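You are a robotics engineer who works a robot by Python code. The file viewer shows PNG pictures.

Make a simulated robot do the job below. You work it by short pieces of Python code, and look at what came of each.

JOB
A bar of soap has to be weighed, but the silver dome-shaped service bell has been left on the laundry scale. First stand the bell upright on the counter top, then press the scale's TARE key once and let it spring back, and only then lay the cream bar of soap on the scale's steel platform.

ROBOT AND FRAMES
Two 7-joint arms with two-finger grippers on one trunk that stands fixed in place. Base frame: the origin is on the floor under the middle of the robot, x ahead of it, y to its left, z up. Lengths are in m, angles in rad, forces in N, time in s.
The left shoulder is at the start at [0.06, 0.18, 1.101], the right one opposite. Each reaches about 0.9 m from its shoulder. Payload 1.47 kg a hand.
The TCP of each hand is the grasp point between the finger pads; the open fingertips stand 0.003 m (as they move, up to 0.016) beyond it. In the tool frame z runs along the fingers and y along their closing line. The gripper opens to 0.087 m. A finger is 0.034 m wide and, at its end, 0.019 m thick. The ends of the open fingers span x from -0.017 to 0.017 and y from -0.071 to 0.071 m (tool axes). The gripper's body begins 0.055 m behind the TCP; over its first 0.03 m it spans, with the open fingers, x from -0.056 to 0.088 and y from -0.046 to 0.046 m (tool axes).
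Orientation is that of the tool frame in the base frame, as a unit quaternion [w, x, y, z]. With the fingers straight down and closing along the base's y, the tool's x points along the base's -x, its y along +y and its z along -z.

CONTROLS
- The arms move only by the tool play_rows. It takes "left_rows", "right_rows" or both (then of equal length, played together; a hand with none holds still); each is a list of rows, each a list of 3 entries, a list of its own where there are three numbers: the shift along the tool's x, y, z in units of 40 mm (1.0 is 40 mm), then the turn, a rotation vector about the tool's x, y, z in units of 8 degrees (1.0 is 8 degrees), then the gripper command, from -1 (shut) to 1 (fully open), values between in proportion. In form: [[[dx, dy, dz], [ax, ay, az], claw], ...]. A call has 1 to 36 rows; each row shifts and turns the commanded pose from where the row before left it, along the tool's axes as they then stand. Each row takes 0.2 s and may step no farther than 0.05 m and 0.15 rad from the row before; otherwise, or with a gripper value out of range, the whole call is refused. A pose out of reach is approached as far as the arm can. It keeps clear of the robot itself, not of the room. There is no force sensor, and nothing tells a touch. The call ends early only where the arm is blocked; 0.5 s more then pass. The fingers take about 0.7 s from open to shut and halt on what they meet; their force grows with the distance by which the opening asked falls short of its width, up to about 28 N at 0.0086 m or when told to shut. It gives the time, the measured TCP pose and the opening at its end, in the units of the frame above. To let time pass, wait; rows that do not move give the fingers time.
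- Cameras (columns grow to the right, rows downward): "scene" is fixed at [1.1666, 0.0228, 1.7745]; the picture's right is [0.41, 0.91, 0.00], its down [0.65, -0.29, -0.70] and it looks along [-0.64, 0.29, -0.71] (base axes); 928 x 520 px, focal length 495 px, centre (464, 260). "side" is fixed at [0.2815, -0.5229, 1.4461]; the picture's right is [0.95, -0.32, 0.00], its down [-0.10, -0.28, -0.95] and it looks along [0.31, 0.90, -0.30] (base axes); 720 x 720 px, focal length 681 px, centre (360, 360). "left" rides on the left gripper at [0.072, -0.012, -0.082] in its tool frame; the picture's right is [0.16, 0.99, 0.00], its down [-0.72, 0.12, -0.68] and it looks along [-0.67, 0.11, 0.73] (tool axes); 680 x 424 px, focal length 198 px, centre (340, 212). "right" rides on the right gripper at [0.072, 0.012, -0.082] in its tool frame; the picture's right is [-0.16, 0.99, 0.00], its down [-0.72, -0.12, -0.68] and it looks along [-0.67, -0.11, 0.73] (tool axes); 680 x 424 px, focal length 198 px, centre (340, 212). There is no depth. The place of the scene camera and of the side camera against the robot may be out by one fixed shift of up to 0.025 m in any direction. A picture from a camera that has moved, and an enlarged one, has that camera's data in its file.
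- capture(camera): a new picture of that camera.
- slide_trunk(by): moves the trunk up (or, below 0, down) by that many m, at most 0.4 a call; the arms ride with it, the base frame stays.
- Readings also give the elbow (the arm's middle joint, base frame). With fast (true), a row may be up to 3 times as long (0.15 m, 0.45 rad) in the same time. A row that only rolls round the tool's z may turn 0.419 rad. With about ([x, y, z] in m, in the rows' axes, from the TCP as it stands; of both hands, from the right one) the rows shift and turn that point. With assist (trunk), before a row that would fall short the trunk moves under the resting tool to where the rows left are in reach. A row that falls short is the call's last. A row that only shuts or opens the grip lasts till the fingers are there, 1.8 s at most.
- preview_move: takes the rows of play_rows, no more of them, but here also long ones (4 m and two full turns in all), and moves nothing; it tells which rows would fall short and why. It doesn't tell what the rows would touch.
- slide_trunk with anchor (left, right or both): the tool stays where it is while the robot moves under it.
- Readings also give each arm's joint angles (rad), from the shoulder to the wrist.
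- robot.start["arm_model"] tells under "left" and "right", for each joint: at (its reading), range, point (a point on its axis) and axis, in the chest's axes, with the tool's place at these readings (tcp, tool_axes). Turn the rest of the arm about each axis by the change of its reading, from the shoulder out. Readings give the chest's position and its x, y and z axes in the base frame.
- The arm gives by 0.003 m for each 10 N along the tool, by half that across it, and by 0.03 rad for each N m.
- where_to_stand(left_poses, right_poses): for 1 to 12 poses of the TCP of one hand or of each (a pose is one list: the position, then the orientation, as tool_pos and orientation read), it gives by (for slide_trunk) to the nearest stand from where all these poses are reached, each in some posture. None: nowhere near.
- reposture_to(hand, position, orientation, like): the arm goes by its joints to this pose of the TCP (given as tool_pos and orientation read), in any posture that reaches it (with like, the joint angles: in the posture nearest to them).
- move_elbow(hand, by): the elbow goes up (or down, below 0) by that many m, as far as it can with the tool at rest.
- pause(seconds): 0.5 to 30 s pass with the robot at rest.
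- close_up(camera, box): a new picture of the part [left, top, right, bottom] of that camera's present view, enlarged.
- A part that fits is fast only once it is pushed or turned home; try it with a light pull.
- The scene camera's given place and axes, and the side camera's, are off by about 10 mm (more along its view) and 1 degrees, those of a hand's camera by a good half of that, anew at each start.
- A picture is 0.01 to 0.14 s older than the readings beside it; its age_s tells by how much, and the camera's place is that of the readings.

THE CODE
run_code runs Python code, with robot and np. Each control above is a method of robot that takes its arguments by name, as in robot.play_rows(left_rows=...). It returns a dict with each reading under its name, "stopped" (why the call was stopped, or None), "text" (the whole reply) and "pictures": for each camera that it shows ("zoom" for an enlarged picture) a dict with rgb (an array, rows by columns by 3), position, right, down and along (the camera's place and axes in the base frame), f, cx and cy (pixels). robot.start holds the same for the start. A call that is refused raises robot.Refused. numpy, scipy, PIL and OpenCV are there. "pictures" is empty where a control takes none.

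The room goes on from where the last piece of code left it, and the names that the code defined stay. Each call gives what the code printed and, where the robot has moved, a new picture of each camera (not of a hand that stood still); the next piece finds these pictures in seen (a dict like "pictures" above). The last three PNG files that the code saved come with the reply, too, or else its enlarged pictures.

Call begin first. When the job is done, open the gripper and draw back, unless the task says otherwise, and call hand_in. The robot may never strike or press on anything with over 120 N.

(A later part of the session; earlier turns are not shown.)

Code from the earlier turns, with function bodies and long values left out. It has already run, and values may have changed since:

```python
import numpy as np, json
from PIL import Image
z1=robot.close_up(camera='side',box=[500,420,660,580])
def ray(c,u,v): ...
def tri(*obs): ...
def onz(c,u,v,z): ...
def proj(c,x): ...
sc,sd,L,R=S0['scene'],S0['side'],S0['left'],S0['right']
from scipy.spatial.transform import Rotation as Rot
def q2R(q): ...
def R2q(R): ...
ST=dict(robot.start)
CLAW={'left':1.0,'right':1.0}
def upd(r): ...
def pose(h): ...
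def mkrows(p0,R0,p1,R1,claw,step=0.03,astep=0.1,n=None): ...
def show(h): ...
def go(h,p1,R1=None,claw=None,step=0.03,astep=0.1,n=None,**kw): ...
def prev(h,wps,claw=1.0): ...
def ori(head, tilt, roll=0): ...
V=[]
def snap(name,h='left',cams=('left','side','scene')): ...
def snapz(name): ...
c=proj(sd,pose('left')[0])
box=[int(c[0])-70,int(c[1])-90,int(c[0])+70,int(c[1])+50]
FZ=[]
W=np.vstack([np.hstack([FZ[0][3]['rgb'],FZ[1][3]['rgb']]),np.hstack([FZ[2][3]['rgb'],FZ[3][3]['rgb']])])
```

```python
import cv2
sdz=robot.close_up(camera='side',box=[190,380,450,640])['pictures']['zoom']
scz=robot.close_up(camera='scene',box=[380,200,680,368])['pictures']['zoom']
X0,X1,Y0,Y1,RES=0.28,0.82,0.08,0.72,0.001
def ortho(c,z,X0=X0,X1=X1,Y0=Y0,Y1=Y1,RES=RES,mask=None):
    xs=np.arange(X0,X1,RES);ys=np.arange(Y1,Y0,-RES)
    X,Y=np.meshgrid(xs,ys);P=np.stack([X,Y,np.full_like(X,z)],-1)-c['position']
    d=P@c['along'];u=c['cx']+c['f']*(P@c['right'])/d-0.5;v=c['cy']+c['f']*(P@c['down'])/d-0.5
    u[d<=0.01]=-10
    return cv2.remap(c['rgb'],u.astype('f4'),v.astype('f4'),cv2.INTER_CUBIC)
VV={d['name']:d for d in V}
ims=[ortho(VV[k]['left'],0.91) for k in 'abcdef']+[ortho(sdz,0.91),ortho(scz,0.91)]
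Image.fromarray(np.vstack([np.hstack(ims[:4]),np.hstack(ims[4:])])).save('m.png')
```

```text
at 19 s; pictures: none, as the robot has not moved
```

View /workdir/runs/start0/m.png

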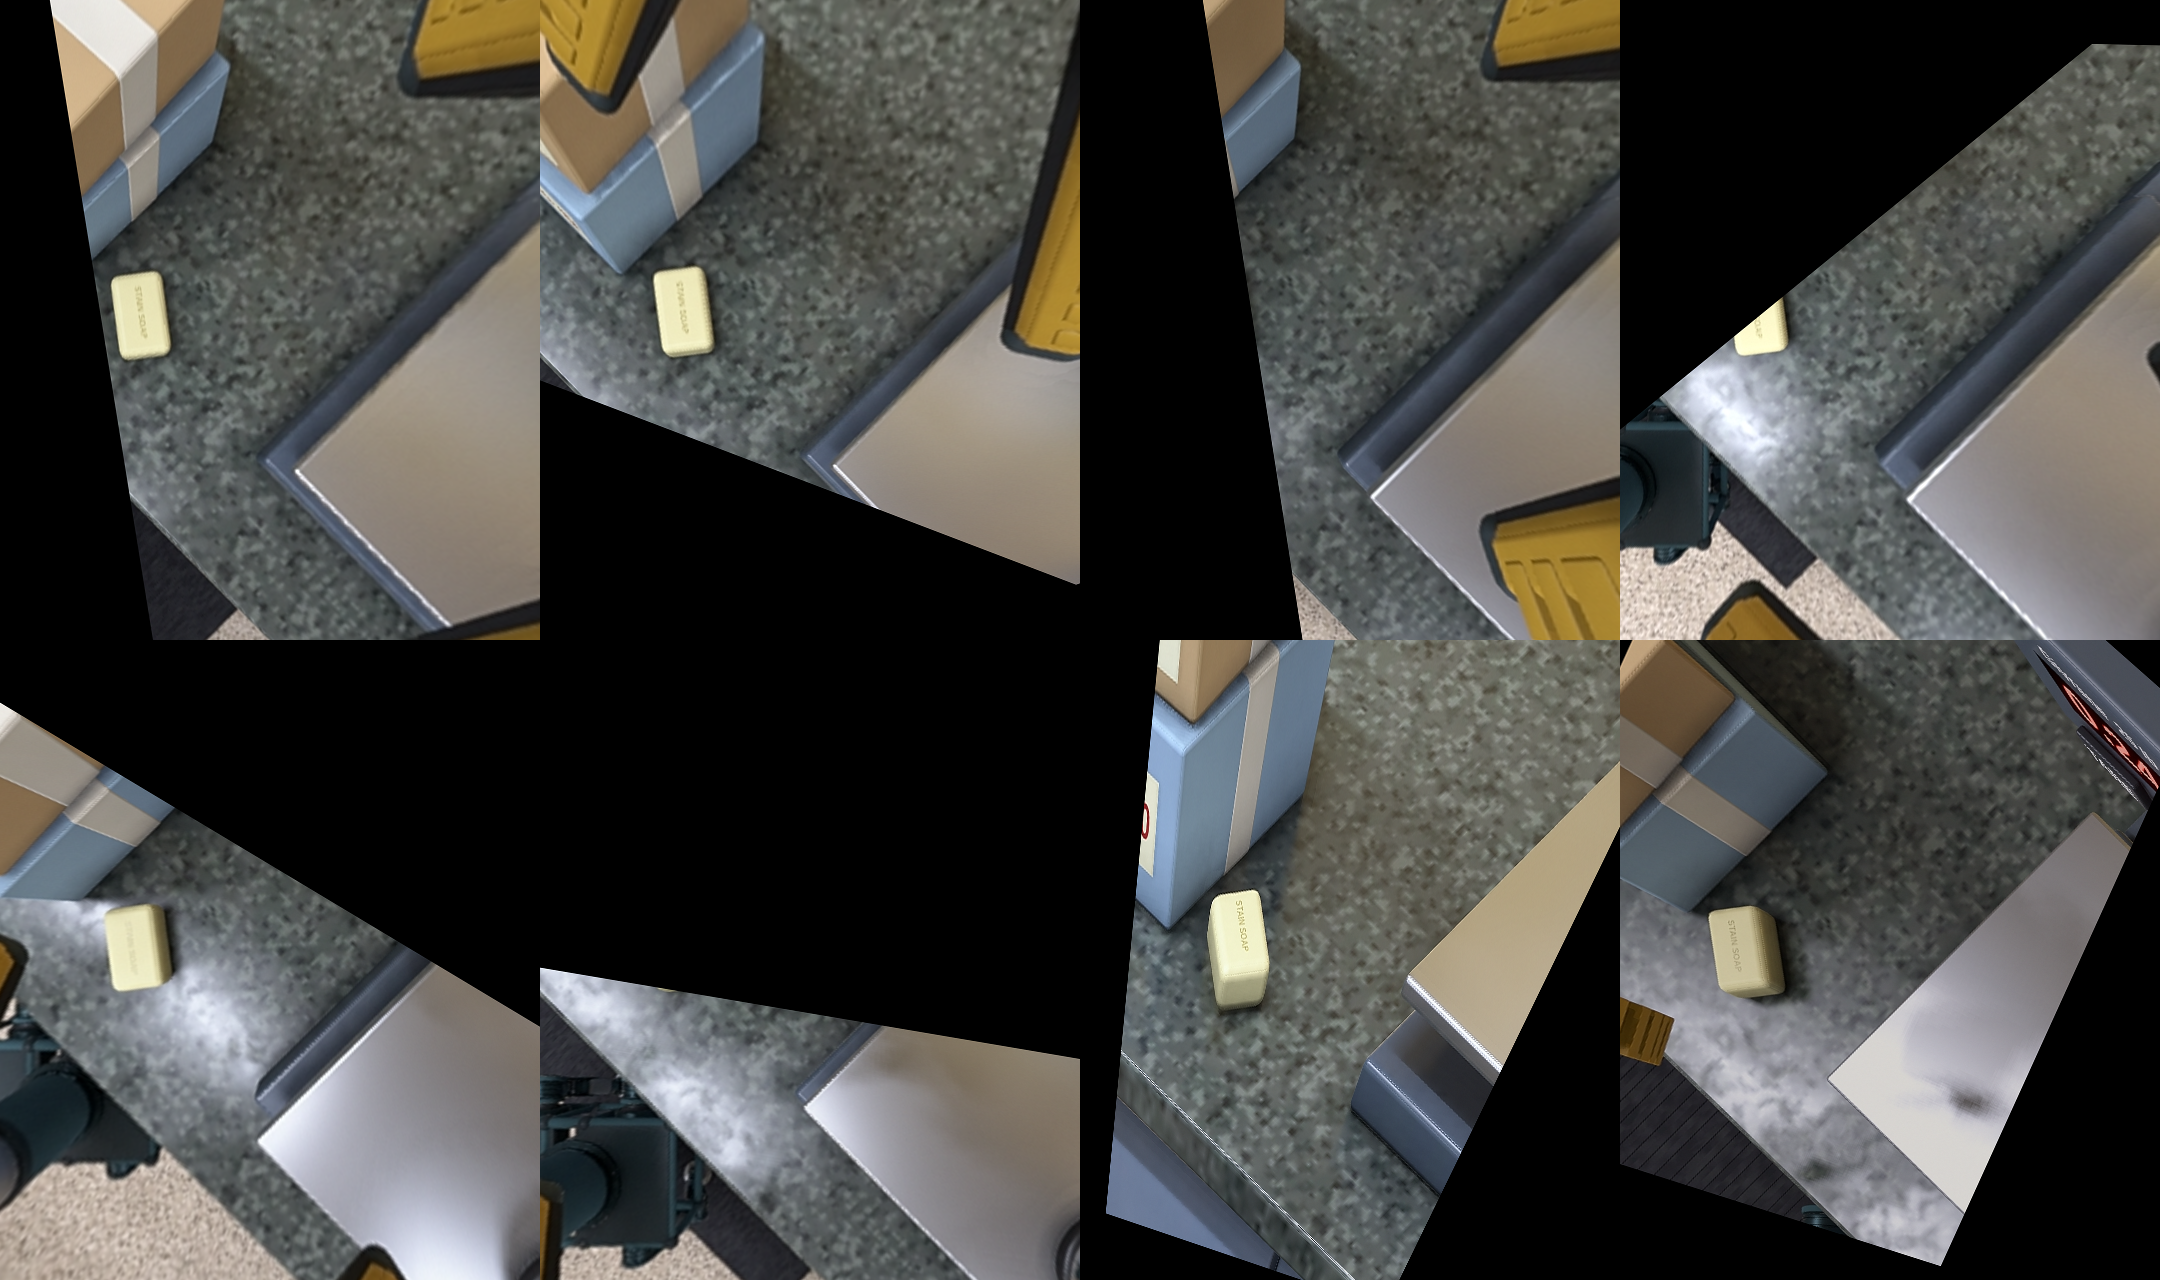

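```python
from scipy.optimize import least_squares
def hp(im):
    g=cv2.cvtColor(im,cv2.COLOR_RGB2GRAY).astype('f4')
    g=np.log(g+10);return cv2.GaussianBlur(g,(0,0),1.2)-cv2.GaussianBlur(g,(0,0),6)
def rawproj(c,x):
    r=np.array(x)-c['position'];z=r@c['along']
    return np.array([c['cx']+c['f']*(r@c['right'])/z,c['cy']+c['f']*(r@c['down'])/z])
def corr(c,par):
    # par: shift (camera axes), rotvec (camera axes)
    A=np.stack([c['right'],c['down'],c['along']],1)
    U,_,Vt=np.linalg.svd(A);A=U@Vt
    B=A@Rot.from_rotvec(par[3:6]).as_matrix()
    d=dict(c);d['position']=c['position']+A@par[:3];d['right'],d['down'],d['along']=B.T;return d
PAR={'left':np.zeros(6),'side':np.zeros(6),'scene':np.zeros(6)}
def C(c,kind): return corr(c,PAR[kind])
def match(views,z,srch,half=20,thr=0.62,refs=None):
    O=[ortho(C(c,k),z) for k,c in views];H=[hp(o) for o in O]
    ok=[]
    for o in O:
        hsv=cv2.cvtColor(o,cv2.COLOR_RGB2HSV);m=(hsv[...,1]<70)&(o.max(-1)>15)
        ok.append(m)
    M=[]
    for i in range(len(views)):
      for j in range(i+1,len(views)):
        for r in range(half+srch,O[0].shape[0]-half-srch,25):
          for cc in range(half+srch,O[0].shape[1]-half-srch,25):
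            x,y=X0+cc*RES,Y1-r*RES
            n=(x+y)*.7071;t=(x-y)*.7071
            if n<0.48 or (t>0.18 and n>0.54) or (t<-0.02 and n<0.82): continue
            if ok[i][r-half:r+half+1,cc-half:cc+half+1].mean()<0.98 or ok[j][r-half:r+half+1,cc-half:cc+half+1].mean()<0.9: continue
            T=H[i][r-half:r+half+1,cc-half:cc+half+1]
            if T.std()<0.02: continue
            s=cv2.matchTemplate(H[j][r-half-srch:r+half+srch+1,cc-half-srch:cc+half+srch+1],T,cv2.TM_CCOEFF_NORMED)
            a,b=np.unravel_index(s.argmax(),s.shape)
            if s[a,b]<thr or a in(0,2*srch) or b in(0,2*srch):continue
            da=0.5*(s[a-1,b]-s[a+1,b])/(s[a-1,b]-2*s[a,b]+s[a+1,b]);db=0.5*(s[a,b-1]-s[a,b+1])/(s[a,b-1]-2*s[a,b]+s[a,b+1])
            x2,y2=x+(b+db-srch)*RES,y-(a+da-srch)*RES
            M.append((i,j,*rawproj(C(views[i][1],views[i][0]),[x,y,z]),*rawproj(C(views[j][1],views[j][0]),[x2,y2,z])))
    return np.array(M)
def onzv(c,u,v,z):
    d=c['along']+np.outer((u-c['cx'])/c['f'],c['right'])+np.outer((v-c['cy'])/c['f'],c['down'])
    return c['position']+d*((z-c['position'][2])/d[:,2])[:,None]
views=[('left',VV[k]['left']) for k in 'abcde']+[('side',sdz),('scene',scz)]
M=match(views,0.91,25);print(len(M))
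from collections import Counter
print(Counter((int(a),int(b)) for a,b in M[:,:2]))
def fit(M,views,extra=None,nx=0,x0e=None):
    nv=len(views)
    def cams(x):
        P={'left':x[0:6],'side':x[6:12],'scene':x[12:18]}
        return [corr(corr(c,P[k]),x[19+6*i:25+6*i]) for i,(k,c) in enumerate(views)],P
    def res(x):
        cs,P=cams(x);out=[]
        A=np.zeros((len(M),3));B=A.copy()
        for i in range(nv):
            m=M[:,0]==i
            if m.any():A[m]=onzv(cs[i],M[m,2],M[m,3],x[18])
            m=M[:,1]==i
            if m.any():B[m]=onzv(cs[i],M[m,4],M[m,5],x[18])
        out.append(((A-B)[:,:2]/0.001).ravel())
        out+= [x[0:3]/0.005,x[3:6]/0.01,x[6:9]/0.02,x[9:12]/0.02,x[12:15]/0.02,x[15:18]/0.02]
        for i,(k,c) in enumerate(views):
            s=1 if k=='left' else 0.01
            out+=[x[19+6*i:22+6*i]/(0.0005*s),x[22+6*i:25+6*i]/(0.002*s)]
        if extra: out.append(extra(cs,P,x[19+6*nv:]))
        return np.concatenate(out)
    x0=np.concatenate([PAR['left'],PAR['side'],PAR['scene'],[0.91],np.zeros(6*nv),x0e if x0e is not None else []])
    s=least_squares(res,x0,loss='soft_l1',x_scale=0.01)
    r=res(s.x)[:2*len(M)]
    print('median resid mm',np.median(np.abs(r)),'z',s.x[18]);print(s.x[:18].reshape(3,6).round(4));print(s.x[19:19+6*nv].reshape(-1,6).round(4))
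    cov=np.linalg.inv(s.jac.T@s.jac);print('sd',np.sqrt(np.diag(cov))[:19].round(4))
    return s.x,cams(s.x)[0]
x,cs=fit(M,views)
PAR={'left':x[0:6],'side':x[6:12],'scene':x[12:18]};ZC=x[18]
M=match(views,ZC,6);print(len(M))
x,cs=fit(M,views)
PAR={'left':x[0:6],'side':x[6:12],'scene':x[12:18]};ZC=x[18]
print(proj(C(FZ[3][3],'side'),FZ[3][2][0]),proj(C(FZ[3][3],'side'),FZ[3][2][0]+FZ[3][2][1]@[-0.017,0,0.012]))
```

```text
1672
Counter({(0, 1): 132, (0, 2): 132, (0, 5): 125, (1, 2): 124, (1, 5): 124, (2, 5): 103, (1, 6): 100, (0, 3): 96, (0, 6): 94, (5, 6): 93, (2, 6): 90, (2, 3): 79, (1, 3): 78, (3, 5): 68, (3, 6): 48, (0, 4): 47, (1, 4): 44, (3, 4): 38, (2, 4): 31, (4, 6): 25, (4, 5): 1})
median resid mm 0.029348505290793803 z 1.107860210706681
[[ 6.200e-03  2.520e-02  6.890e-02 -2.600e-03  1.370e-02 -2.200e-03]
 [-2.690e-02 -2.210e-02  6.953e-01  1.000e-03 -3.900e-03  3.200e-03]
 [ 4.150e-02 -6.980e-02  6.662e-01 -2.050e-02 -2.300e-03  5.000e-04]]
[[ 0.0194 -0.013   0.0569  0.0004  0.0003  0.0005]
 [-0.0374  0.0026  0.     -0.0009 -0.0005 -0.0016]
 [-0.032  -0.0077 -0.0172  0.0007  0.0001 -0.0004]
 [ 0.0112  0.0001 -0.0001 -0.0001  0.0002  0.0008]
 [ 0.      0.0024  0.0002 -0.0006 -0.      0.0006]
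 [-0.     -0.      0.      0.     -0.      0.    ]
 [ 0.     -0.      0.     -0.     -0.      0.    ]]
sd [0.0014 0.0232 0.0258 0.0022 0.0068 0.007  0.0027 0.0326 0.0493 0.0017
 0.0091 0.0032 0.0033 0.0241 0.052  0.0044 0.0081 0.007  0.0364]
3
median resid mm 0.11166817168561938 z 0.9898071974376026
[[-0.0069 -0.0034 -0.0006  0.0029 -0.0047 -0.002 ]
 [ 0.0138 -0.0447  0.0043  0.0129  0.     -0.01  ]
 [-0.0124 -0.017   0.0016  0.0111 -0.0079  0.0221]]
[[ 0.     -0.      0.      0.      0.     -0.    ]
 [-0.      0.     -0.     -0.     -0.     -0.    ]
 [-0.      0.      0.     -0.      0.     -0.    ]
 [-0.      0.      0.     -0.0001 -0.0002 -0.    ]
 [-0.     -0.     -0.      0.0002  0.     -0.0001]
 [ 0.     -0.      0.      0.      0.     -0.    ]
 [-0.     -0.      0.      0.     -0.      0.    ]]
sd [0.0036 0.0064 0.005  0.0105 0.0112 0.0103 0.0234 0.0304 0.0197 0.0164
 0.018  0.0226 0.0236 0.0235 0.0193 0.0209 0.0217 0.02   0.0172]
[302.1 690.9] [301.2 763.6]
at 19 s; pictures: none, as the robot has not moved
```

```python
PAR={'left':np.zeros(6),'side':np.zeros(6),'scene':np.zeros(6)}
def fit(M,views,extra=None,x0e=None,wm=0.001):
    nv=len(views)
    def cams(x):
        P={'left':x[0:6],'side':x[6:12],'scene':x[12:18]}
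        return [corr(corr(c,P[k]),x[19+6*i:25+6*i]) for i,(k,c) in enumerate(views)],P
    def res(x):
        cs,P=cams(x);out=[]
        A=np.zeros((len(M),3));B=A.copy();sA=np.zeros(len(M));sB=sA.copy()
        for i in range(nv):
            s=(cs[i]['position'][2]-x[18])/(views[i][1]['position'][2]-0.91)
            m=M[:,0]==i
            if m.any():A[m]=onzv(cs[i],M[m,2],M[m,3],x[18]);sA[m]=s
            m=M[:,1]==i
            if m.any():B[m]=onzv(cs[i],M[m,4],M[m,5],x[18]);sB[m]=s
        r=((A-B)[:,:2]/wm/((sA+sB)/2)[:,None]).ravel()
        out.append(r/(1+r*r)**0.25)
        out+= [x[0:3]/0.005,x[3:6]/0.01,x[6:9]/0.02,x[9:12]/0.02,x[12:15]/0.02,x[15:18]/0.02]
        for i,(k,c) in enumerate(views):
            s=1 if k=='left' else 0.01
            out+=[x[19+6*i:22+6*i]/(0.0005*s),x[22+6*i:25+6*i]/(0.002*s)]
        if extra: out.append(extra(cs,P,x[19+6*nv:]))
        return np.concatenate(out)
    x0=np.concatenate([PAR['left'],PAR['side'],PAR['scene'],[0.91],np.zeros(6*nv),x0e if x0e is not None else []])
    s=least_squares(res,x0,x_scale=0.01)
    r=res(s.x)[:2*len(M)]
    print('median resid mm',np.median(np.abs(r)),'z',s.x[18]);print(s.x[:18].reshape(3,6).round(4));print(s.x[19:19+6*nv].reshape(-1,6).round(4))
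    cov=np.linalg.inv(s.jac.T@s.jac);print('sd',np.sqrt(np.diag(cov))[:19].round(4))
    return s.x,cams(s.x)[0]
M=match(views,0.91,25);print(len(M))
x,cs=fit(M,views)
PAR={'left':x[0:6],'side':x[6:12],'scene':x[12:18]};ZC=x[18]
M=match(views,ZC,6);print(len(M))
x,cs=fit(M,views)
PAR={'left':x[0:6],'side':x[6:12],'scene':x[12:18]};ZC=x[18]
print(proj(C(FZ[3][3],'side'),FZ[3][2][0]),proj(C(FZ[3][3],'side'),FZ[3][2][0]+FZ[3][2][1]@[-0.017,0,0.012]))
```

```text
1672
median resid mm 0.07591596877589069 z 0.8941004765258548
[[ 0.0013 -0.0002  0.0011 -0.0024  0.007   0.0044]
 [-0.0172  0.0013 -0.0205  0.001   0.0052  0.0068]
 [ 0.0047 -0.0147 -0.0037 -0.0201  0.0029  0.0079]]
[[ 0.0004  0.0002 -0.0001 -0.0006  0.0006  0.0011]
 [-0.0005  0.0001 -0.0006 -0.0008 -0.0008 -0.0016]
 [ 0.0001 -0.0003  0.0003  0.0001  0.0005  0.0001]
 [-0.     -0.     -0.0002  0.0005 -0.0005  0.0007]
 [-0.0001 -0.      0.0005  0.0007  0.0005 -0.0002]
 [-0.      0.     -0.      0.      0.      0.    ]
 [ 0.     -0.     -0.     -0.      0.      0.    ]]
sd [0.0005 0.0032 0.0035 0.0011 0.0037 0.004  0.005  0.0046 0.005  0.0005
 0.0051 0.0017 0.0044 0.0037 0.0055 0.0013 0.0041 0.0038 0.0051]
1823
median resid mm 0.05125796471229534 z 0.8943003896135708
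[[ 0.0012 -0.0002  0.0011 -0.0024  0.0077  0.0035]
 [-0.0162  0.0013 -0.0199  0.001   0.0041  0.0069]
 [ 0.0053 -0.015  -0.0035 -0.0202  0.0022  0.0074]]
[[ 0.0004  0.0003 -0.     -0.0004  0.0007  0.0012]
 [-0.0004  0.     -0.0005 -0.0009 -0.0007 -0.0013]
 [ 0.0002 -0.0003  0.0003  0.0002  0.0005  0.0003]
 [-0.0001 -0.     -0.0002  0.0006 -0.0007  0.0008]
 [-0.0001 -0.      0.0004  0.0004  0.0005 -0.001 ]
 [-0.      0.     -0.      0.      0.      0.    ]
 [ 0.     -0.     -0.     -0.      0.      0.    ]]
sd [0.0005 0.0032 0.0035 0.0011 0.0037 0.004  0.005  0.0046 0.005  0.0005
 0.0051 0.0017 0.0043 0.0037 0.0055 0.0013 0.0041 0.0039 0.0051]
[410.7 459.3] [412.7 527. ]
at 19 s; pictures: none, as the robot has not moved
```

```python
print('bell',tri((C(sc,'scene'),433,417),(C(sd,'side'),572,500)))
print('tare',tri((C(sc,'scene'),635,347),(C(sd,'side'),537,313)))
print('FL',tri((C(sc,'scene'),444,300),(C(sd,'side'),371,500)))
go('left',[0.55,0.36,1.15],ori(20,0,0),claw=1,astep=0.13)
go('left',[0.60,0.42,1.15],ori(25,40,0),astep=0.13)
snapz('g')
go('left',[0.70,0.33,1.17],ori(20,70,0),astep=0.13)
snapz('h')
W=np.hstack([V[-2]['left']['rgb'],V[-1]['left']['rgb']])
Image.fromarray(W).save('m1.png')
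```

```text
bell (array([0.7919, 0.141 , 0.9973]), [0.0006, 0.0006])
tare (array([0.9028, 0.4191, 1.1826]), [0.0009, 0.0009])
FL (array([0.5513, 0.2643, 0.977 ]), [0.0004, 0.0004])
left p [0.5497 0.3593 1.1504] z [ 0.    -0.002 -1.   ] y [-0.337  0.941 -0.002] open 0.087 q [0.305, 0.356, 0.176, 1.443, -0.419, 1.318, 0.302] elb [0.2176, 0.3334, 1.3908] chest 1.1011 stop None t 22.8
left p [0.5991 0.4207 1.1495] z [ 0.583  0.273 -0.765] y [-0.423  0.906  0.002] open 0.087 q [0.269, 0.225, 0.021, 1.745, -0.873, 0.494, 0.709] elb [0.174, 0.3251, 1.4169] chest 1.1011 stop None t 24.6
left p [0.7015 0.3306 1.1734] z [ 0.882  0.325 -0.342] y [-0.347  0.938 -0.005] open 0.087 q [0.084, 0.394, 0.009, 1.785, -2.354, 0.522, 2.173] elb [0.2344, 0.3036, 1.398] chest 1.1015 stop None t 26.0
at 26 s; pictures: scene, left, side, m1.png
```

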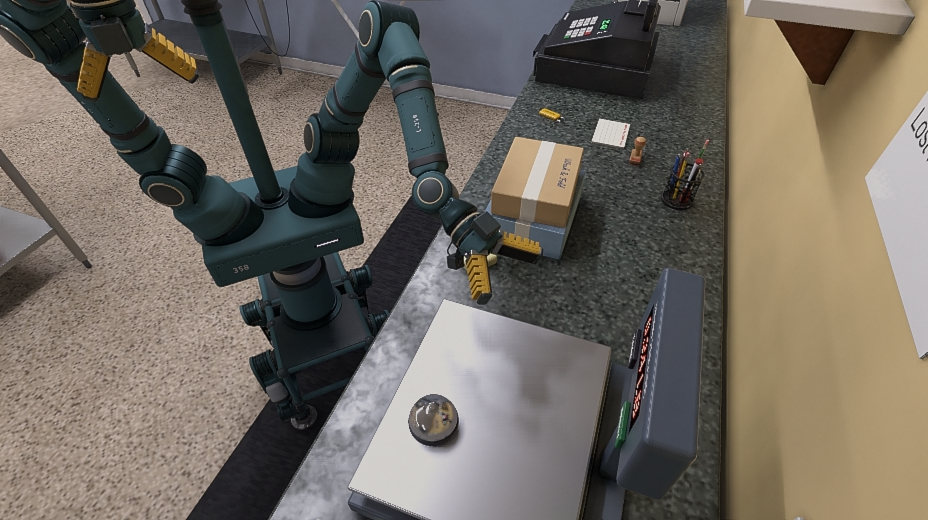

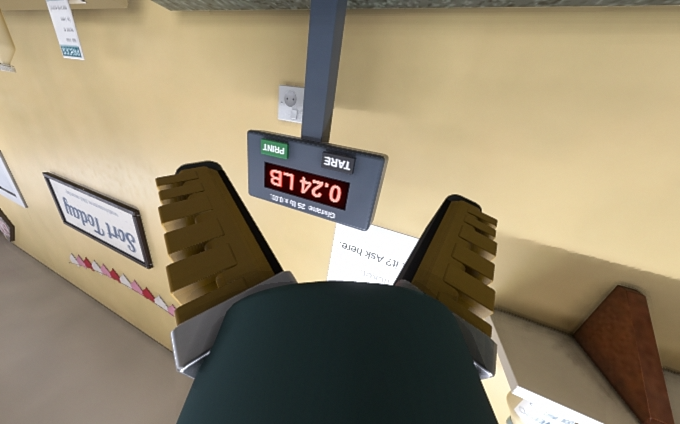

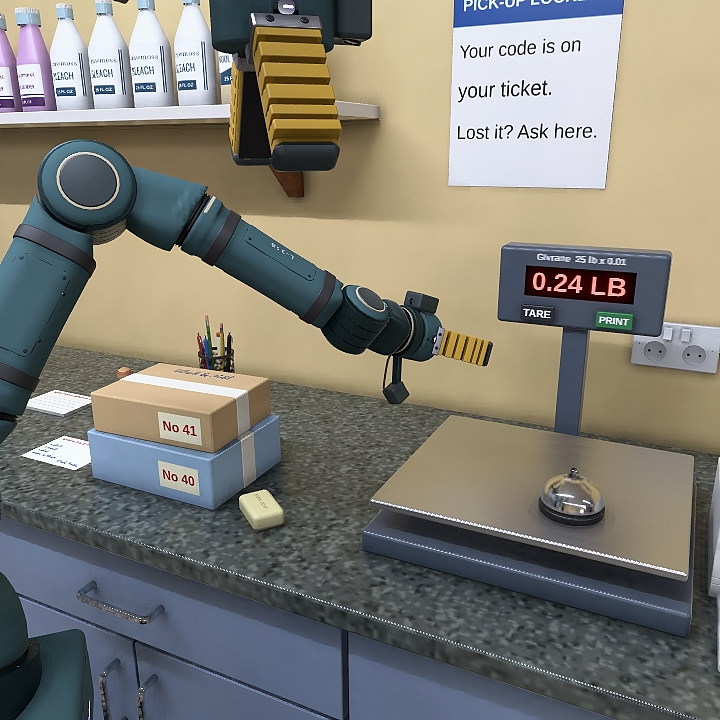

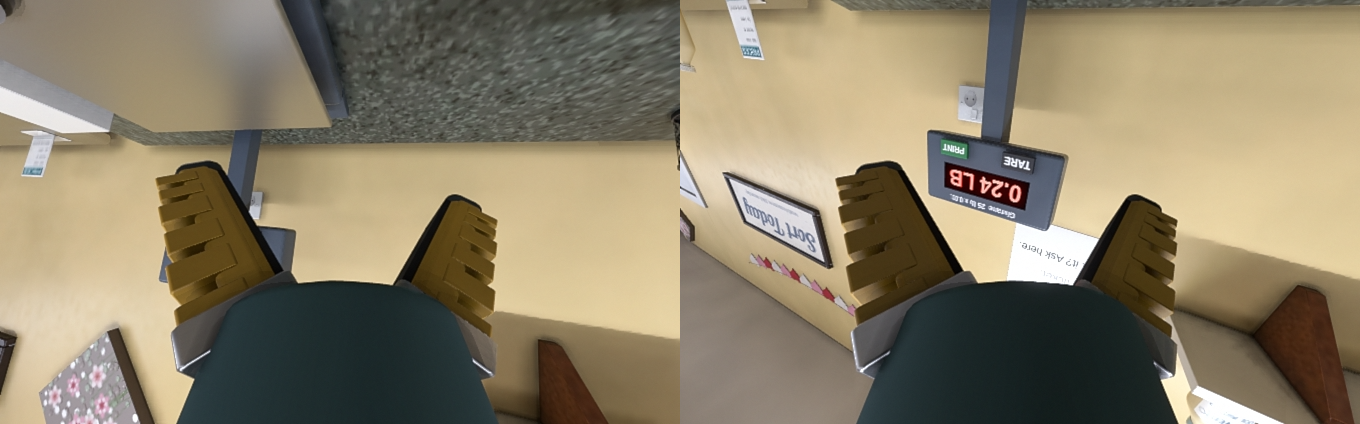

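```python
zt_l=robot.close_up(camera='left',box=[235,115,405,235])['pictures']['zoom']
zt_s=robot.close_up(camera='side',box=[505,255,645,345])['pictures']['zoom']
print(proj(C(zt_l,'left'),[0.9028,0.4191,1.1826]),zt_l['rgb'].shape,proj(C(zt_s,'side'),[0.9028,0.4191,1.1826]),zt_s['rgb'].shape)
Image.fromarray(zt_l['rgb']).save('t1.png');Image.fromarray(zt_s['rgb']).save('t2.png')
prev('left',[([0.62,0.3,1.15],ori(10,30,0)),([0.72,0.145,1.10],ori(-3,22,0)),([0.79,0.14,1.06],ori(-3,22,0)),([0.79,0.14,0.99],ori(-3,22,0))])
```

```text
[397.4 166.5] (424, 680, 3) [162.5 425. ] (720, 720, 3)
13 every row is in reach
at 26 s; pictures: scene, side, t1.png, t2.png
```

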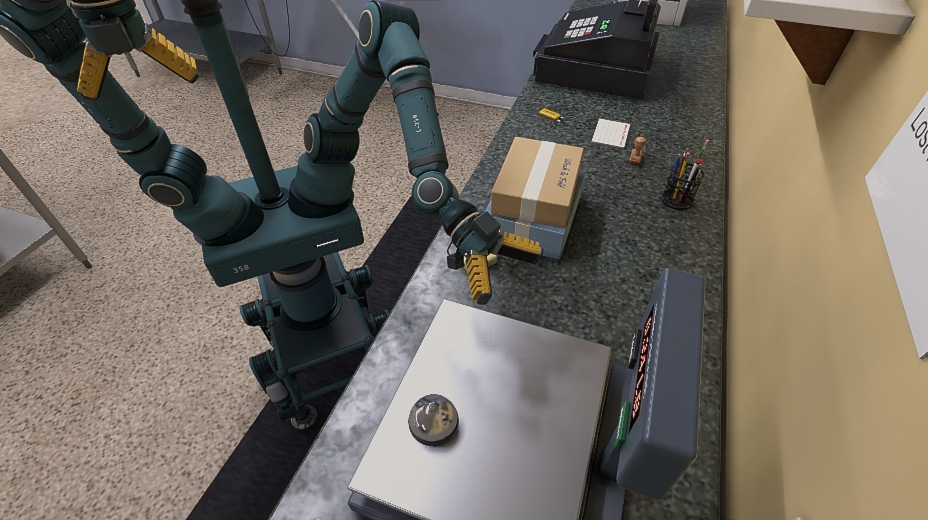

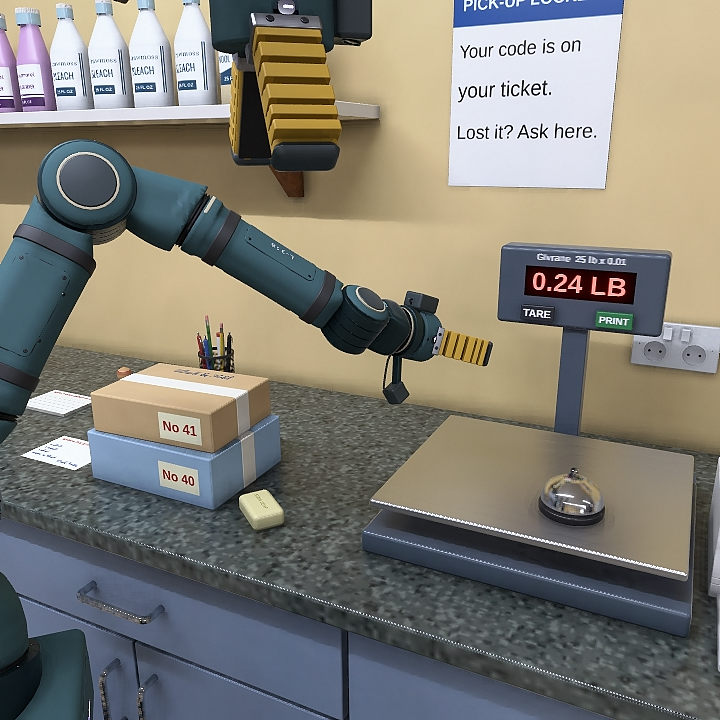

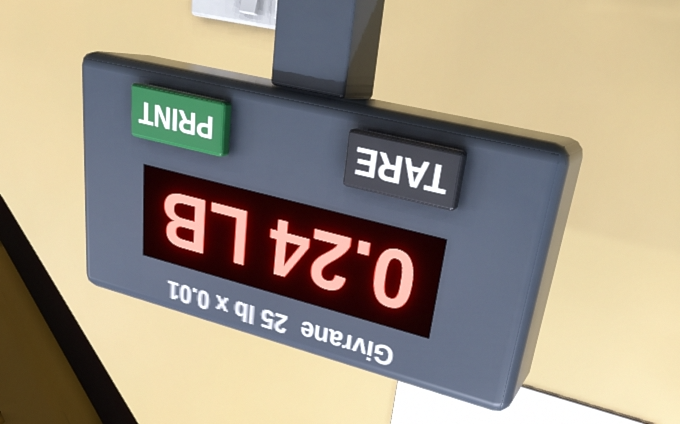

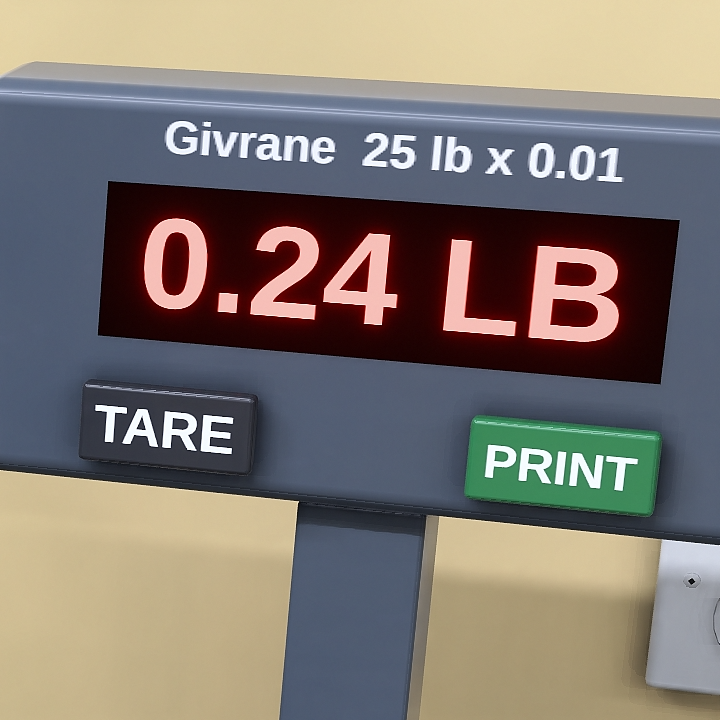

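```python
go('left',[0.62,0.3,1.15],ori(10,30,0))
go('left',[0.75,0.142,1.09],ori(-3,22,0))
d=snapz('i')
zb_l=robot.close_up(camera='left',box=[255,70,425,190])['pictures']['zoom']
zb_s=robot.close_up(camera='side',box=[510,440,630,560])['pictures']['zoom']
zb_c=robot.close_up(camera='scene',box=[356,374,511,461])['pictures']['zoom']
```

```text
left p [0.6177 0.2999 1.1478] z [ 0.497  0.081 -0.864] y [-0.166  0.986 -0.004] open 0.087 q [0.185, 0.295, 0.161, 1.695, -0.668, 0.686, 0.454] elb [0.1999, 0.3134, 1.4098] chest 1.1015 stop None t 28.1
left p [0.7517 0.1443 1.0906] z [ 0.369 -0.011 -0.929] y [0.046 0.999 0.007] open 0.087 q [-0.031, 0.848, 0.225, 1.049, -0.651, 1.0, 0.326] elb [0.3576, 0.2373, 1.3049] chest 1.1015 stop None t 30.2
at 30 s; pictures: scene, left, side, 103_zoom.png, 104_zoom.png, 105_zoom.png
```

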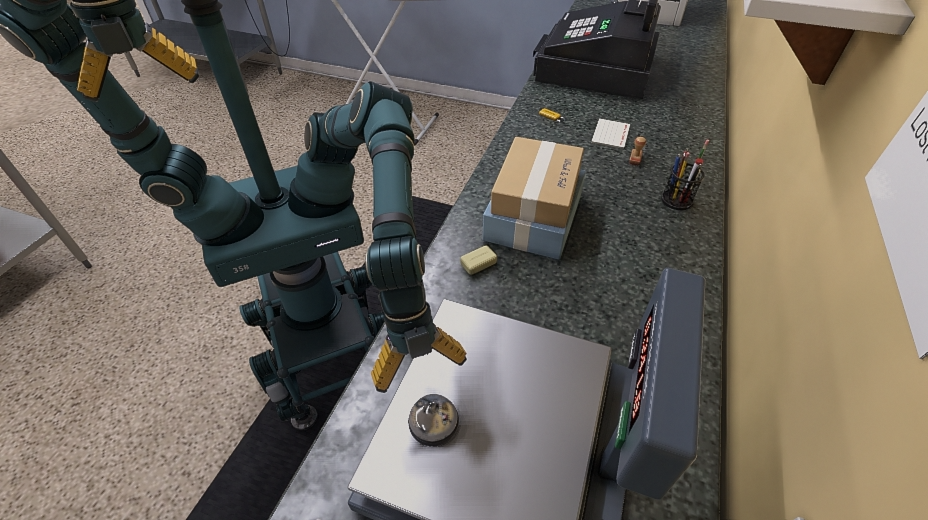

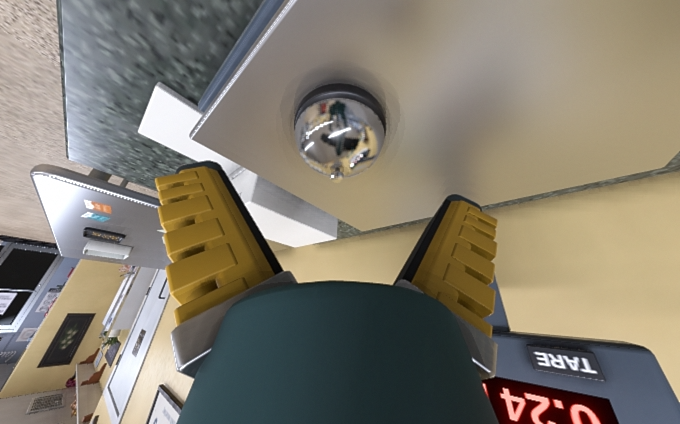

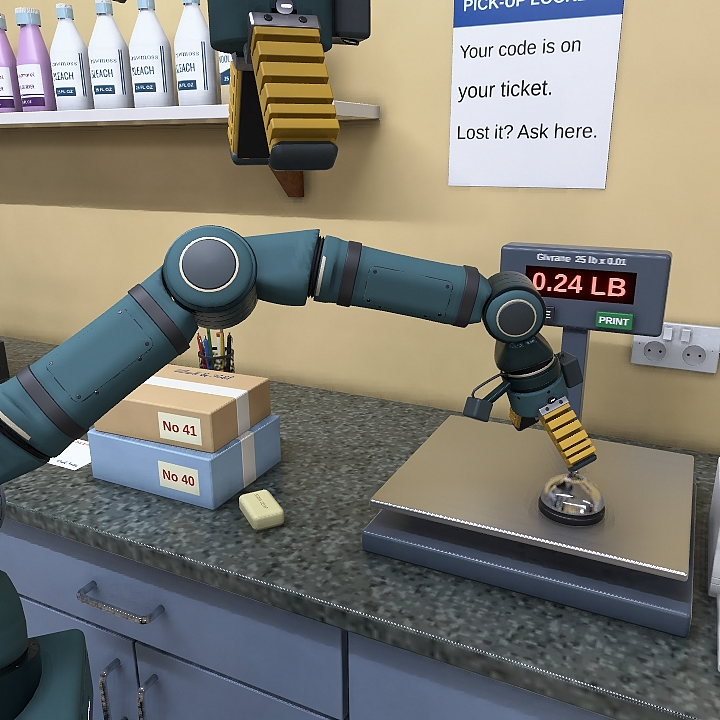

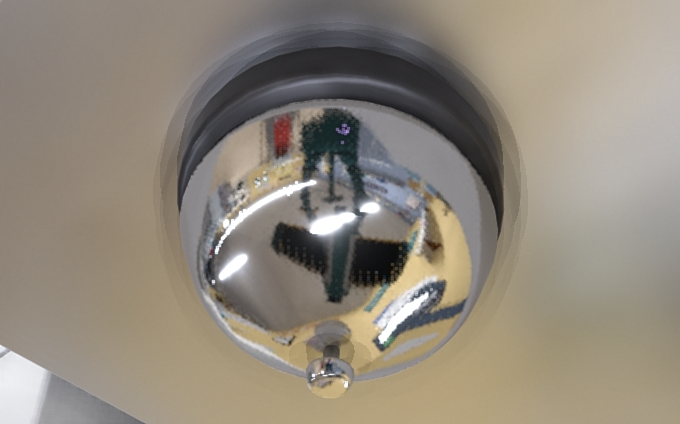

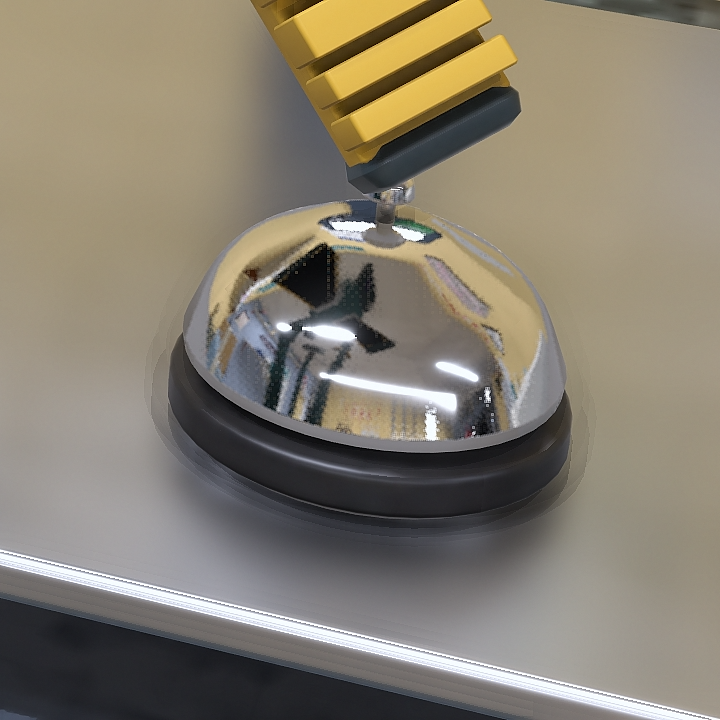

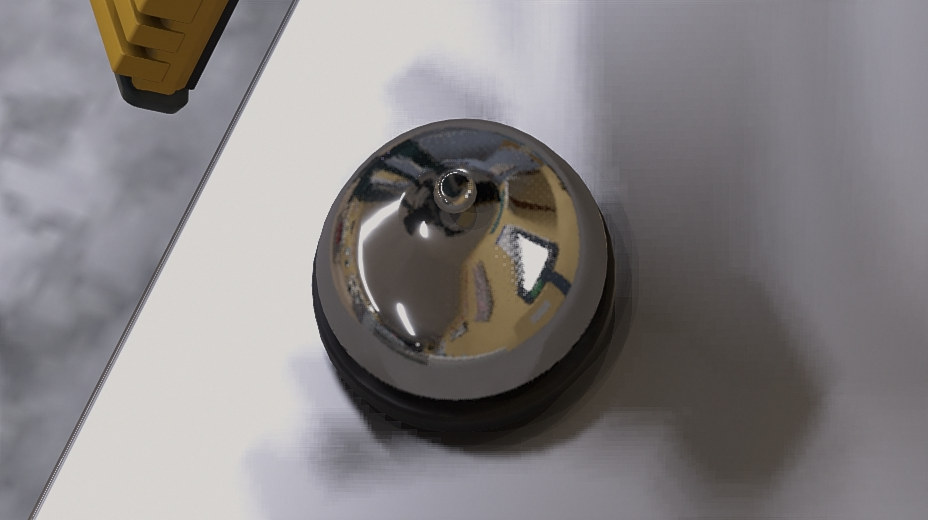

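```python
zs1=C(z1['pictures']['zoom'],'side')
kn,e=tri((C(zb_l,'left'),330,377),(C(zb_c,'scene'),455,191),(zs1,336,228));print(kn,e)
print(tri((C(zb_l,'left'),330,377),(zs1,336,228)),tri((C(zb_l,'left'),330,377),(C(zb_c,'scene'),455,191)))
# fit circles: base bottom edge and dome rim
def circ(cx,cy,z,r,n=360):
    a=np.linspace(0,2*np.pi,n);return np.stack([cx+r*np.cos(a),cy+r*np.sin(a),np.full(n,z)],1)
def projv(c,P):
    r=P-c['position'];z=r@c['along'];return np.stack([c['cx']+c['f']*(r@c['right'])/z,c['cy']+c['f']*(r@c['down'])/z],1)
cl,cs_,cc=C(zb_l,'left'),C(zb_s,'side'),C(zb_c,'scene')
rim={0:[(334,99),(270,108),(220,137),(190,180),(420,118),(470,160)],1:[(420,451),(330,442),(250,411),(200,373),(500,440),(550,414)],2:[(460,400),(380,375),(540,372),(608,270),(316,255)]}
bot={0:[(335,46),(250,64),(430,68)],1:[(400,517),(300,501),(220,466),(500,503)],2:[(470,431),(400,416),(540,411)]}
def cres(x):
    o=[]
    for D,z,r in((rim,x[2],x[3]),(bot,x[4],x[5])):
        for k,pts in D.items():
            c=(cl,cs_,cc)[k]
            for u,v in pts:
                p=onzv(c,np.array([u]),np.array([v]),z)[0];o.append(np.hypot(p[0]-x[0],p[1]-x[1])-r)
    return np.array(o)
s=least_squares(cres,[kn[0],kn[1],0.99,0.04,0.977,0.042]);print(s.x.round(4),np.abs(s.fun).max())
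print('FL',tri((C(sc,'scene'),444,300),(C(sd,'side'),371,500),(C(VV['e']['left'],'left'),379,183)))
print('FR',tri((C(sc,'scene'),349,487),(C(sd,'side'),688,575),(C(d['left'],'left'),190,137)))
```

```text
[0.7932 0.1445 1.0384] [0.0038, 0.0031, 0.0014]
(array([0.798 , 0.1486, 1.0352]), [0.0005, 0.0005]) (array([0.7922, 0.145 , 1.0383]), [0.0034, 0.0034])
[0.7922 0.1444 0.9963 0.0409 0.9818 0.0436] 0.0034128115296021277
FL (array([0.5515, 0.2642, 0.9772]), [0.0003, 0.0006, 0.0003])
FR (array([ 0.8354, -0.0195,  0.9755]), [0.0019, 0.0019, 0.002])
at 30 s; pictures: none, as the robot has not moved
```

```python
VV={d['name']:d for d in V}
views=[('left',VV[k]['left']) for k in 'abcde']+[('side',sdz),('scene',scz)]+[('left',VV[k]['left']) for k in 'fghi']
IDX={'a':0,'b':1,'c':2,'d':3,'e':4,'side':5,'scene':6,'f':7,'g':8,'h':9,'i':10}
# crops to pick corners accurately
def crop(c,u,v,h=16,s=10):
    im=cv2.getRectSubPix(c['rgb'],(2*h,2*h),(u-0.5,v-0.5));im=cv2.resize(im,None,fx=s,fy=s,interpolation=cv2.INTER_CUBIC)
    m=h*s;cv2.line(im,(m-25,m),(m-8,m),(255,0,0),1);cv2.line(im,(m+8,m),(m+25,m),(255,0,0),1);cv2.line(im,(m,m-25),(m,m-8),(255,0,0),1);cv2.line(im,(m,m+8),(m,m+25),(255,0,0),1)
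    return im
ZZ={}
for nm,cam,u,v in [('FLc','scene',444,300),('BLc','scene',611,347),('FRc','scene',349,487),('FLs','side',371,500),('BLs','side',451,415),('FRs','side',688,575)]:
    if cam=='scene': b=[u-77,min(v-43,520-87),u+78,min(v-43,520-87)+87]
    else: b=[min(u-60,600),v-60,min(u-60,600)+120,v+60]
    ZZ[nm]=robot.close_up(camera=cam,box=b)['pictures']['zoom']
def conv(a,b,u,v): return ((u-a['cx'])/a['f']*b['f']+b['cx'],(v-a['cy'])/a['f']*b['f']+b['cy'])
tiles=[];G={}
for nm,base,u,v in [('FLc',sc,443.5,299),('BLc',sc,611,347.5),('FRc',sc,349,487),('FLs',sd,371,500),('BLs',sd,451,415),('FRs',sd,688,575)]:
    uu,vv=conv(base,ZZ[nm],u,v);G[nm]=(uu,vv);tiles.append(crop(ZZ[nm],uu,vv,40,4))
for k,u,v in [('i',190,137),('e',379,183),('g',330,126),('f',335,92),('e',605,198),('f',543,179)]:
    tiles.append(crop(VV[k]['left'],u,v))
Image.fromarray(np.vstack([np.hstack(tiles[i:i+3]) for i in range(0,12,3)])).save('m2.png');print(G)
```

```text
{'FLc': (458.07597415707653, 250.9944881889764), 'BLc': (460.9869170199879, 259.9684029880881), 'FRc': (461.07009892994154, 322.7294568948114), 'FLs': (360.0016152716593, 360.0205580029368), 'BLs': (360.01336270190905, 360.00807635829665), 'FRs': (528.0481644640236, 360.031571218796)}
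at 30 s; pictures: m2.png
```

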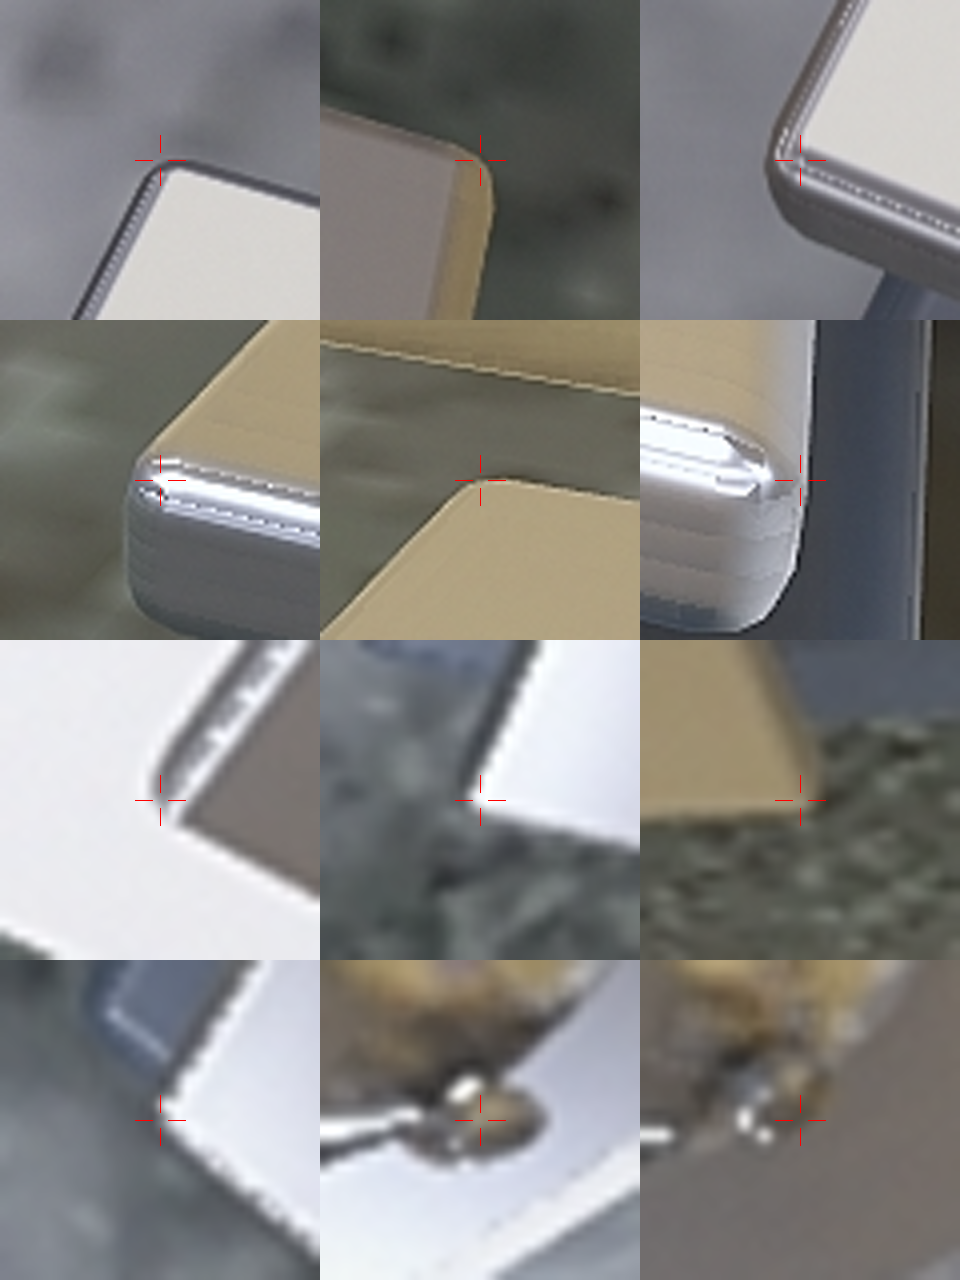

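```python
def ob(name,zc,u,v):
    i=IDX[name];return (i,*conv(zc,views[i][1],u,v))
def obl(name,u,v): return (IDX[name],u,v)
def g(nm,du,dv): return ob('scene' if nm[-1]=='c' else 'side',ZZ[nm],G[nm][0]+du,G[nm][1]+dv)
LM={'FL':[g('FLc',3,2),g('FLs',0,-5),obl('e',378.7,183),obl('f',335.5,91)],
    'BL':[g('BLc',-6,-2),g('BLs',-.5,0),obl('g',330.3,126.4)],
    'FR':[g('FRc',1,-3),g('FRs',-12,-12),obl('i',192.2,139)],
    'knob':[ob('i',zb_l,330,377),ob('scene',zb_c,455,191),ob('side',z1['pictures']['zoom'],336,228),obl('e',604.8,198.3),obl('f',541,177.5)],
    'dTL':[ob('h',zt_l,431,338),ob('side',zt_s,108,181)],'dTR':[ob('h',zt_l,143,255),ob('side',zt_s,679,220)],
    'dBR':[ob('h',zt_l,144,165),ob('side',zt_s,661,384)],'dBL':[ob('h',zt_l,447,239),ob('side',zt_s,98,335)]}
names=list(LM)
x0e=np.concatenate([tri(*[(C(views[i][1],views[i][0]),u,v) for i,u,v in LM[k]])[0] for k in names])
def extra(cs,P,xe):
    o=[];X=xe.reshape(-1,3)
    for k,Xk in zip(names,X):
        for i,u,v in LM[k]:
            p,dd=ray(cs[i],u,v);r=Xk-p;o.append((r-dd*(r@dd))/0.0005)
    o.append(np.array([X[0,2]-X[1,2],X[0,2]-X[2,2],X[4,2]-X[5,2],X[6,2]-X[7,2]])/0.0003)
    return np.concatenate(o)
x,cs=fit(M[::3],views,extra,x0e,wm=0.0007)
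PAR={'left':x[0:6],'side':x[6:12],'scene':x[12:18]};ZC=x[18]
XL=dict(zip(names,x[19+6*len(views):].reshape(-1,3)))
for k in names: print(k,XL[k].round(4),tri(*[(cs[i],u,v) for i,u,v in LM[k]])[1])
cl,cs_,cc=corr(C(zb_l,'left'),x[19+60:25+60]),C(zb_s,'side'),C(zb_c,'scene')
s=least_squares(cres,[kn[0],kn[1],0.99,0.04,0.977,0.042]);print(s.x.round(4),np.abs(s.fun).max())
print(proj(C(FZ[3][3],'side'),FZ[3][2][0]),proj(C(FZ[3][3],'side'),FZ[3][2][0]+FZ[3][2][1]@[-0.017,0,0.016]))
```

```text
median resid mm 0.07709600726567806 z 0.8980649110178623
[[ 0.0005 -0.0001  0.0019 -0.002   0.0116 -0.0015]
 [-0.0111  0.0011 -0.0075  0.0012 -0.002   0.005 ]
 [ 0.0112 -0.0157  0.008  -0.0197 -0.0032  0.0029]]
[[ 0.0009  0.0002  0.0008 -0.0009  0.0011  0.0014]
 [-0.0003  0.0001 -0.0006 -0.0012 -0.0002 -0.0011]
 [ 0.0001 -0.0004 -0.0003  0.0005  0.001   0.0006]
 [ 0.      0.0001 -0.0003 -0.0002 -0.0006  0.0011]
 [-0.0002  0.0004  0.0007 -0.001   0.0006 -0.0009]
 [-0.      0.     -0.      0.     -0.      0.    ]
 [ 0.     -0.      0.     -0.     -0.      0.    ]
 [ 0.0002 -0.0006 -0.0002  0.0025  0.0014 -0.0024]
 [ 0.0001  0.0003  0.0001 -0.0016  0.0004  0.0001]
 [-0.0001 -0.0003 -0.0001  0.0022 -0.001   0.0013]
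 [-0.0007  0.0002 -0.0001 -0.0003 -0.0023 -0.0001]]
sd [0.0004 0.0011 0.001  0.0011 0.0019 0.0016 0.0021 0.0014 0.0027 0.0005
 0.002  0.0007 0.0019 0.0017 0.0027 0.0012 0.0018 0.0016 0.0018]
FL [0.5512 0.2661 0.9812] [0.0004, 0.0002, 0.0004, 0.0001]
BL [0.7904 0.507  0.9813] [0.0001, 0.0004, 0.0005]
FR [ 0.8328 -0.0125  0.9812] [0.0002, 0.0002, 0.0002]
knob [0.7905 0.1462 1.0412] [0.0007, 0.0003, 0.0003, 0.0003, 0.0007]
dTL [0.8844 0.4417 1.2592] [0.0001, 0.0001]
dTR [1.004  0.3198 1.2593] [0.0, 0.0]
dBR [1.0041 0.3196 1.2095] [0.0003, 0.0003]
dBL [0.8837 0.4402 1.2094] [0.0001, 0.0001]
[0.7899 0.1466 0.9995 0.0402 0.985  0.0426] 0.001103436524961407
[412.6 461.8] [414.2 546. ]
at 30 s; pictures: none, as the robot has not moved
```

```python
RB=ori(-3,20,0)
PB=np.array([0.7882,0.1466,1.0025])
prev('left',[(PB-0.05*RB[:,2],RB),(PB,RB)])
go('left',PB-0.05*RB[:,2],RB,step=0.02)
go('left',PB-0.012*RB[:,2],RB,step=0.01)
def look(lbox=[140,60,540,310],sbox=[495,410,645,560],cbox=[345,365,531,470]):
    a=robot.close_up(camera='left',box=lbox)['pictures']['zoom']
    b=robot.close_up(camera='side',box=sbox)['pictures']['zoom']
    c=robot.close_up(camera='scene',box=cbox)['pictures']['zoom']
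    return a,b,c
a,b,c=look()
```

```text
2 every row is in reach
left p [0.7731 0.146  1.0477] z [ 0.34  -0.019 -0.94 ] y [ 0.055  0.998 -0.001] open 0.087 q [-0.014, 0.969, 0.223, 0.925, -0.639, 1.014, 0.272] elb [0.3801, 0.2271, 1.2688] chest 1.1015 stop None t 31.3
left p [0.7819 0.1463 1.0132] z [ 0.34  -0.019 -0.94 ] y [ 0.055  0.998 -0.001] open 0.087 q [-0.002, 1.035, 0.213, 0.89, -0.641, 0.976, 0.264] elb [0.3926, 0.2262, 1.2502] chest 1.1015 stop None t 32.5
at 32 s; pictures: scene, left, side, 116_zoom.png, 117_zoom.png, 118_zoom.png
```

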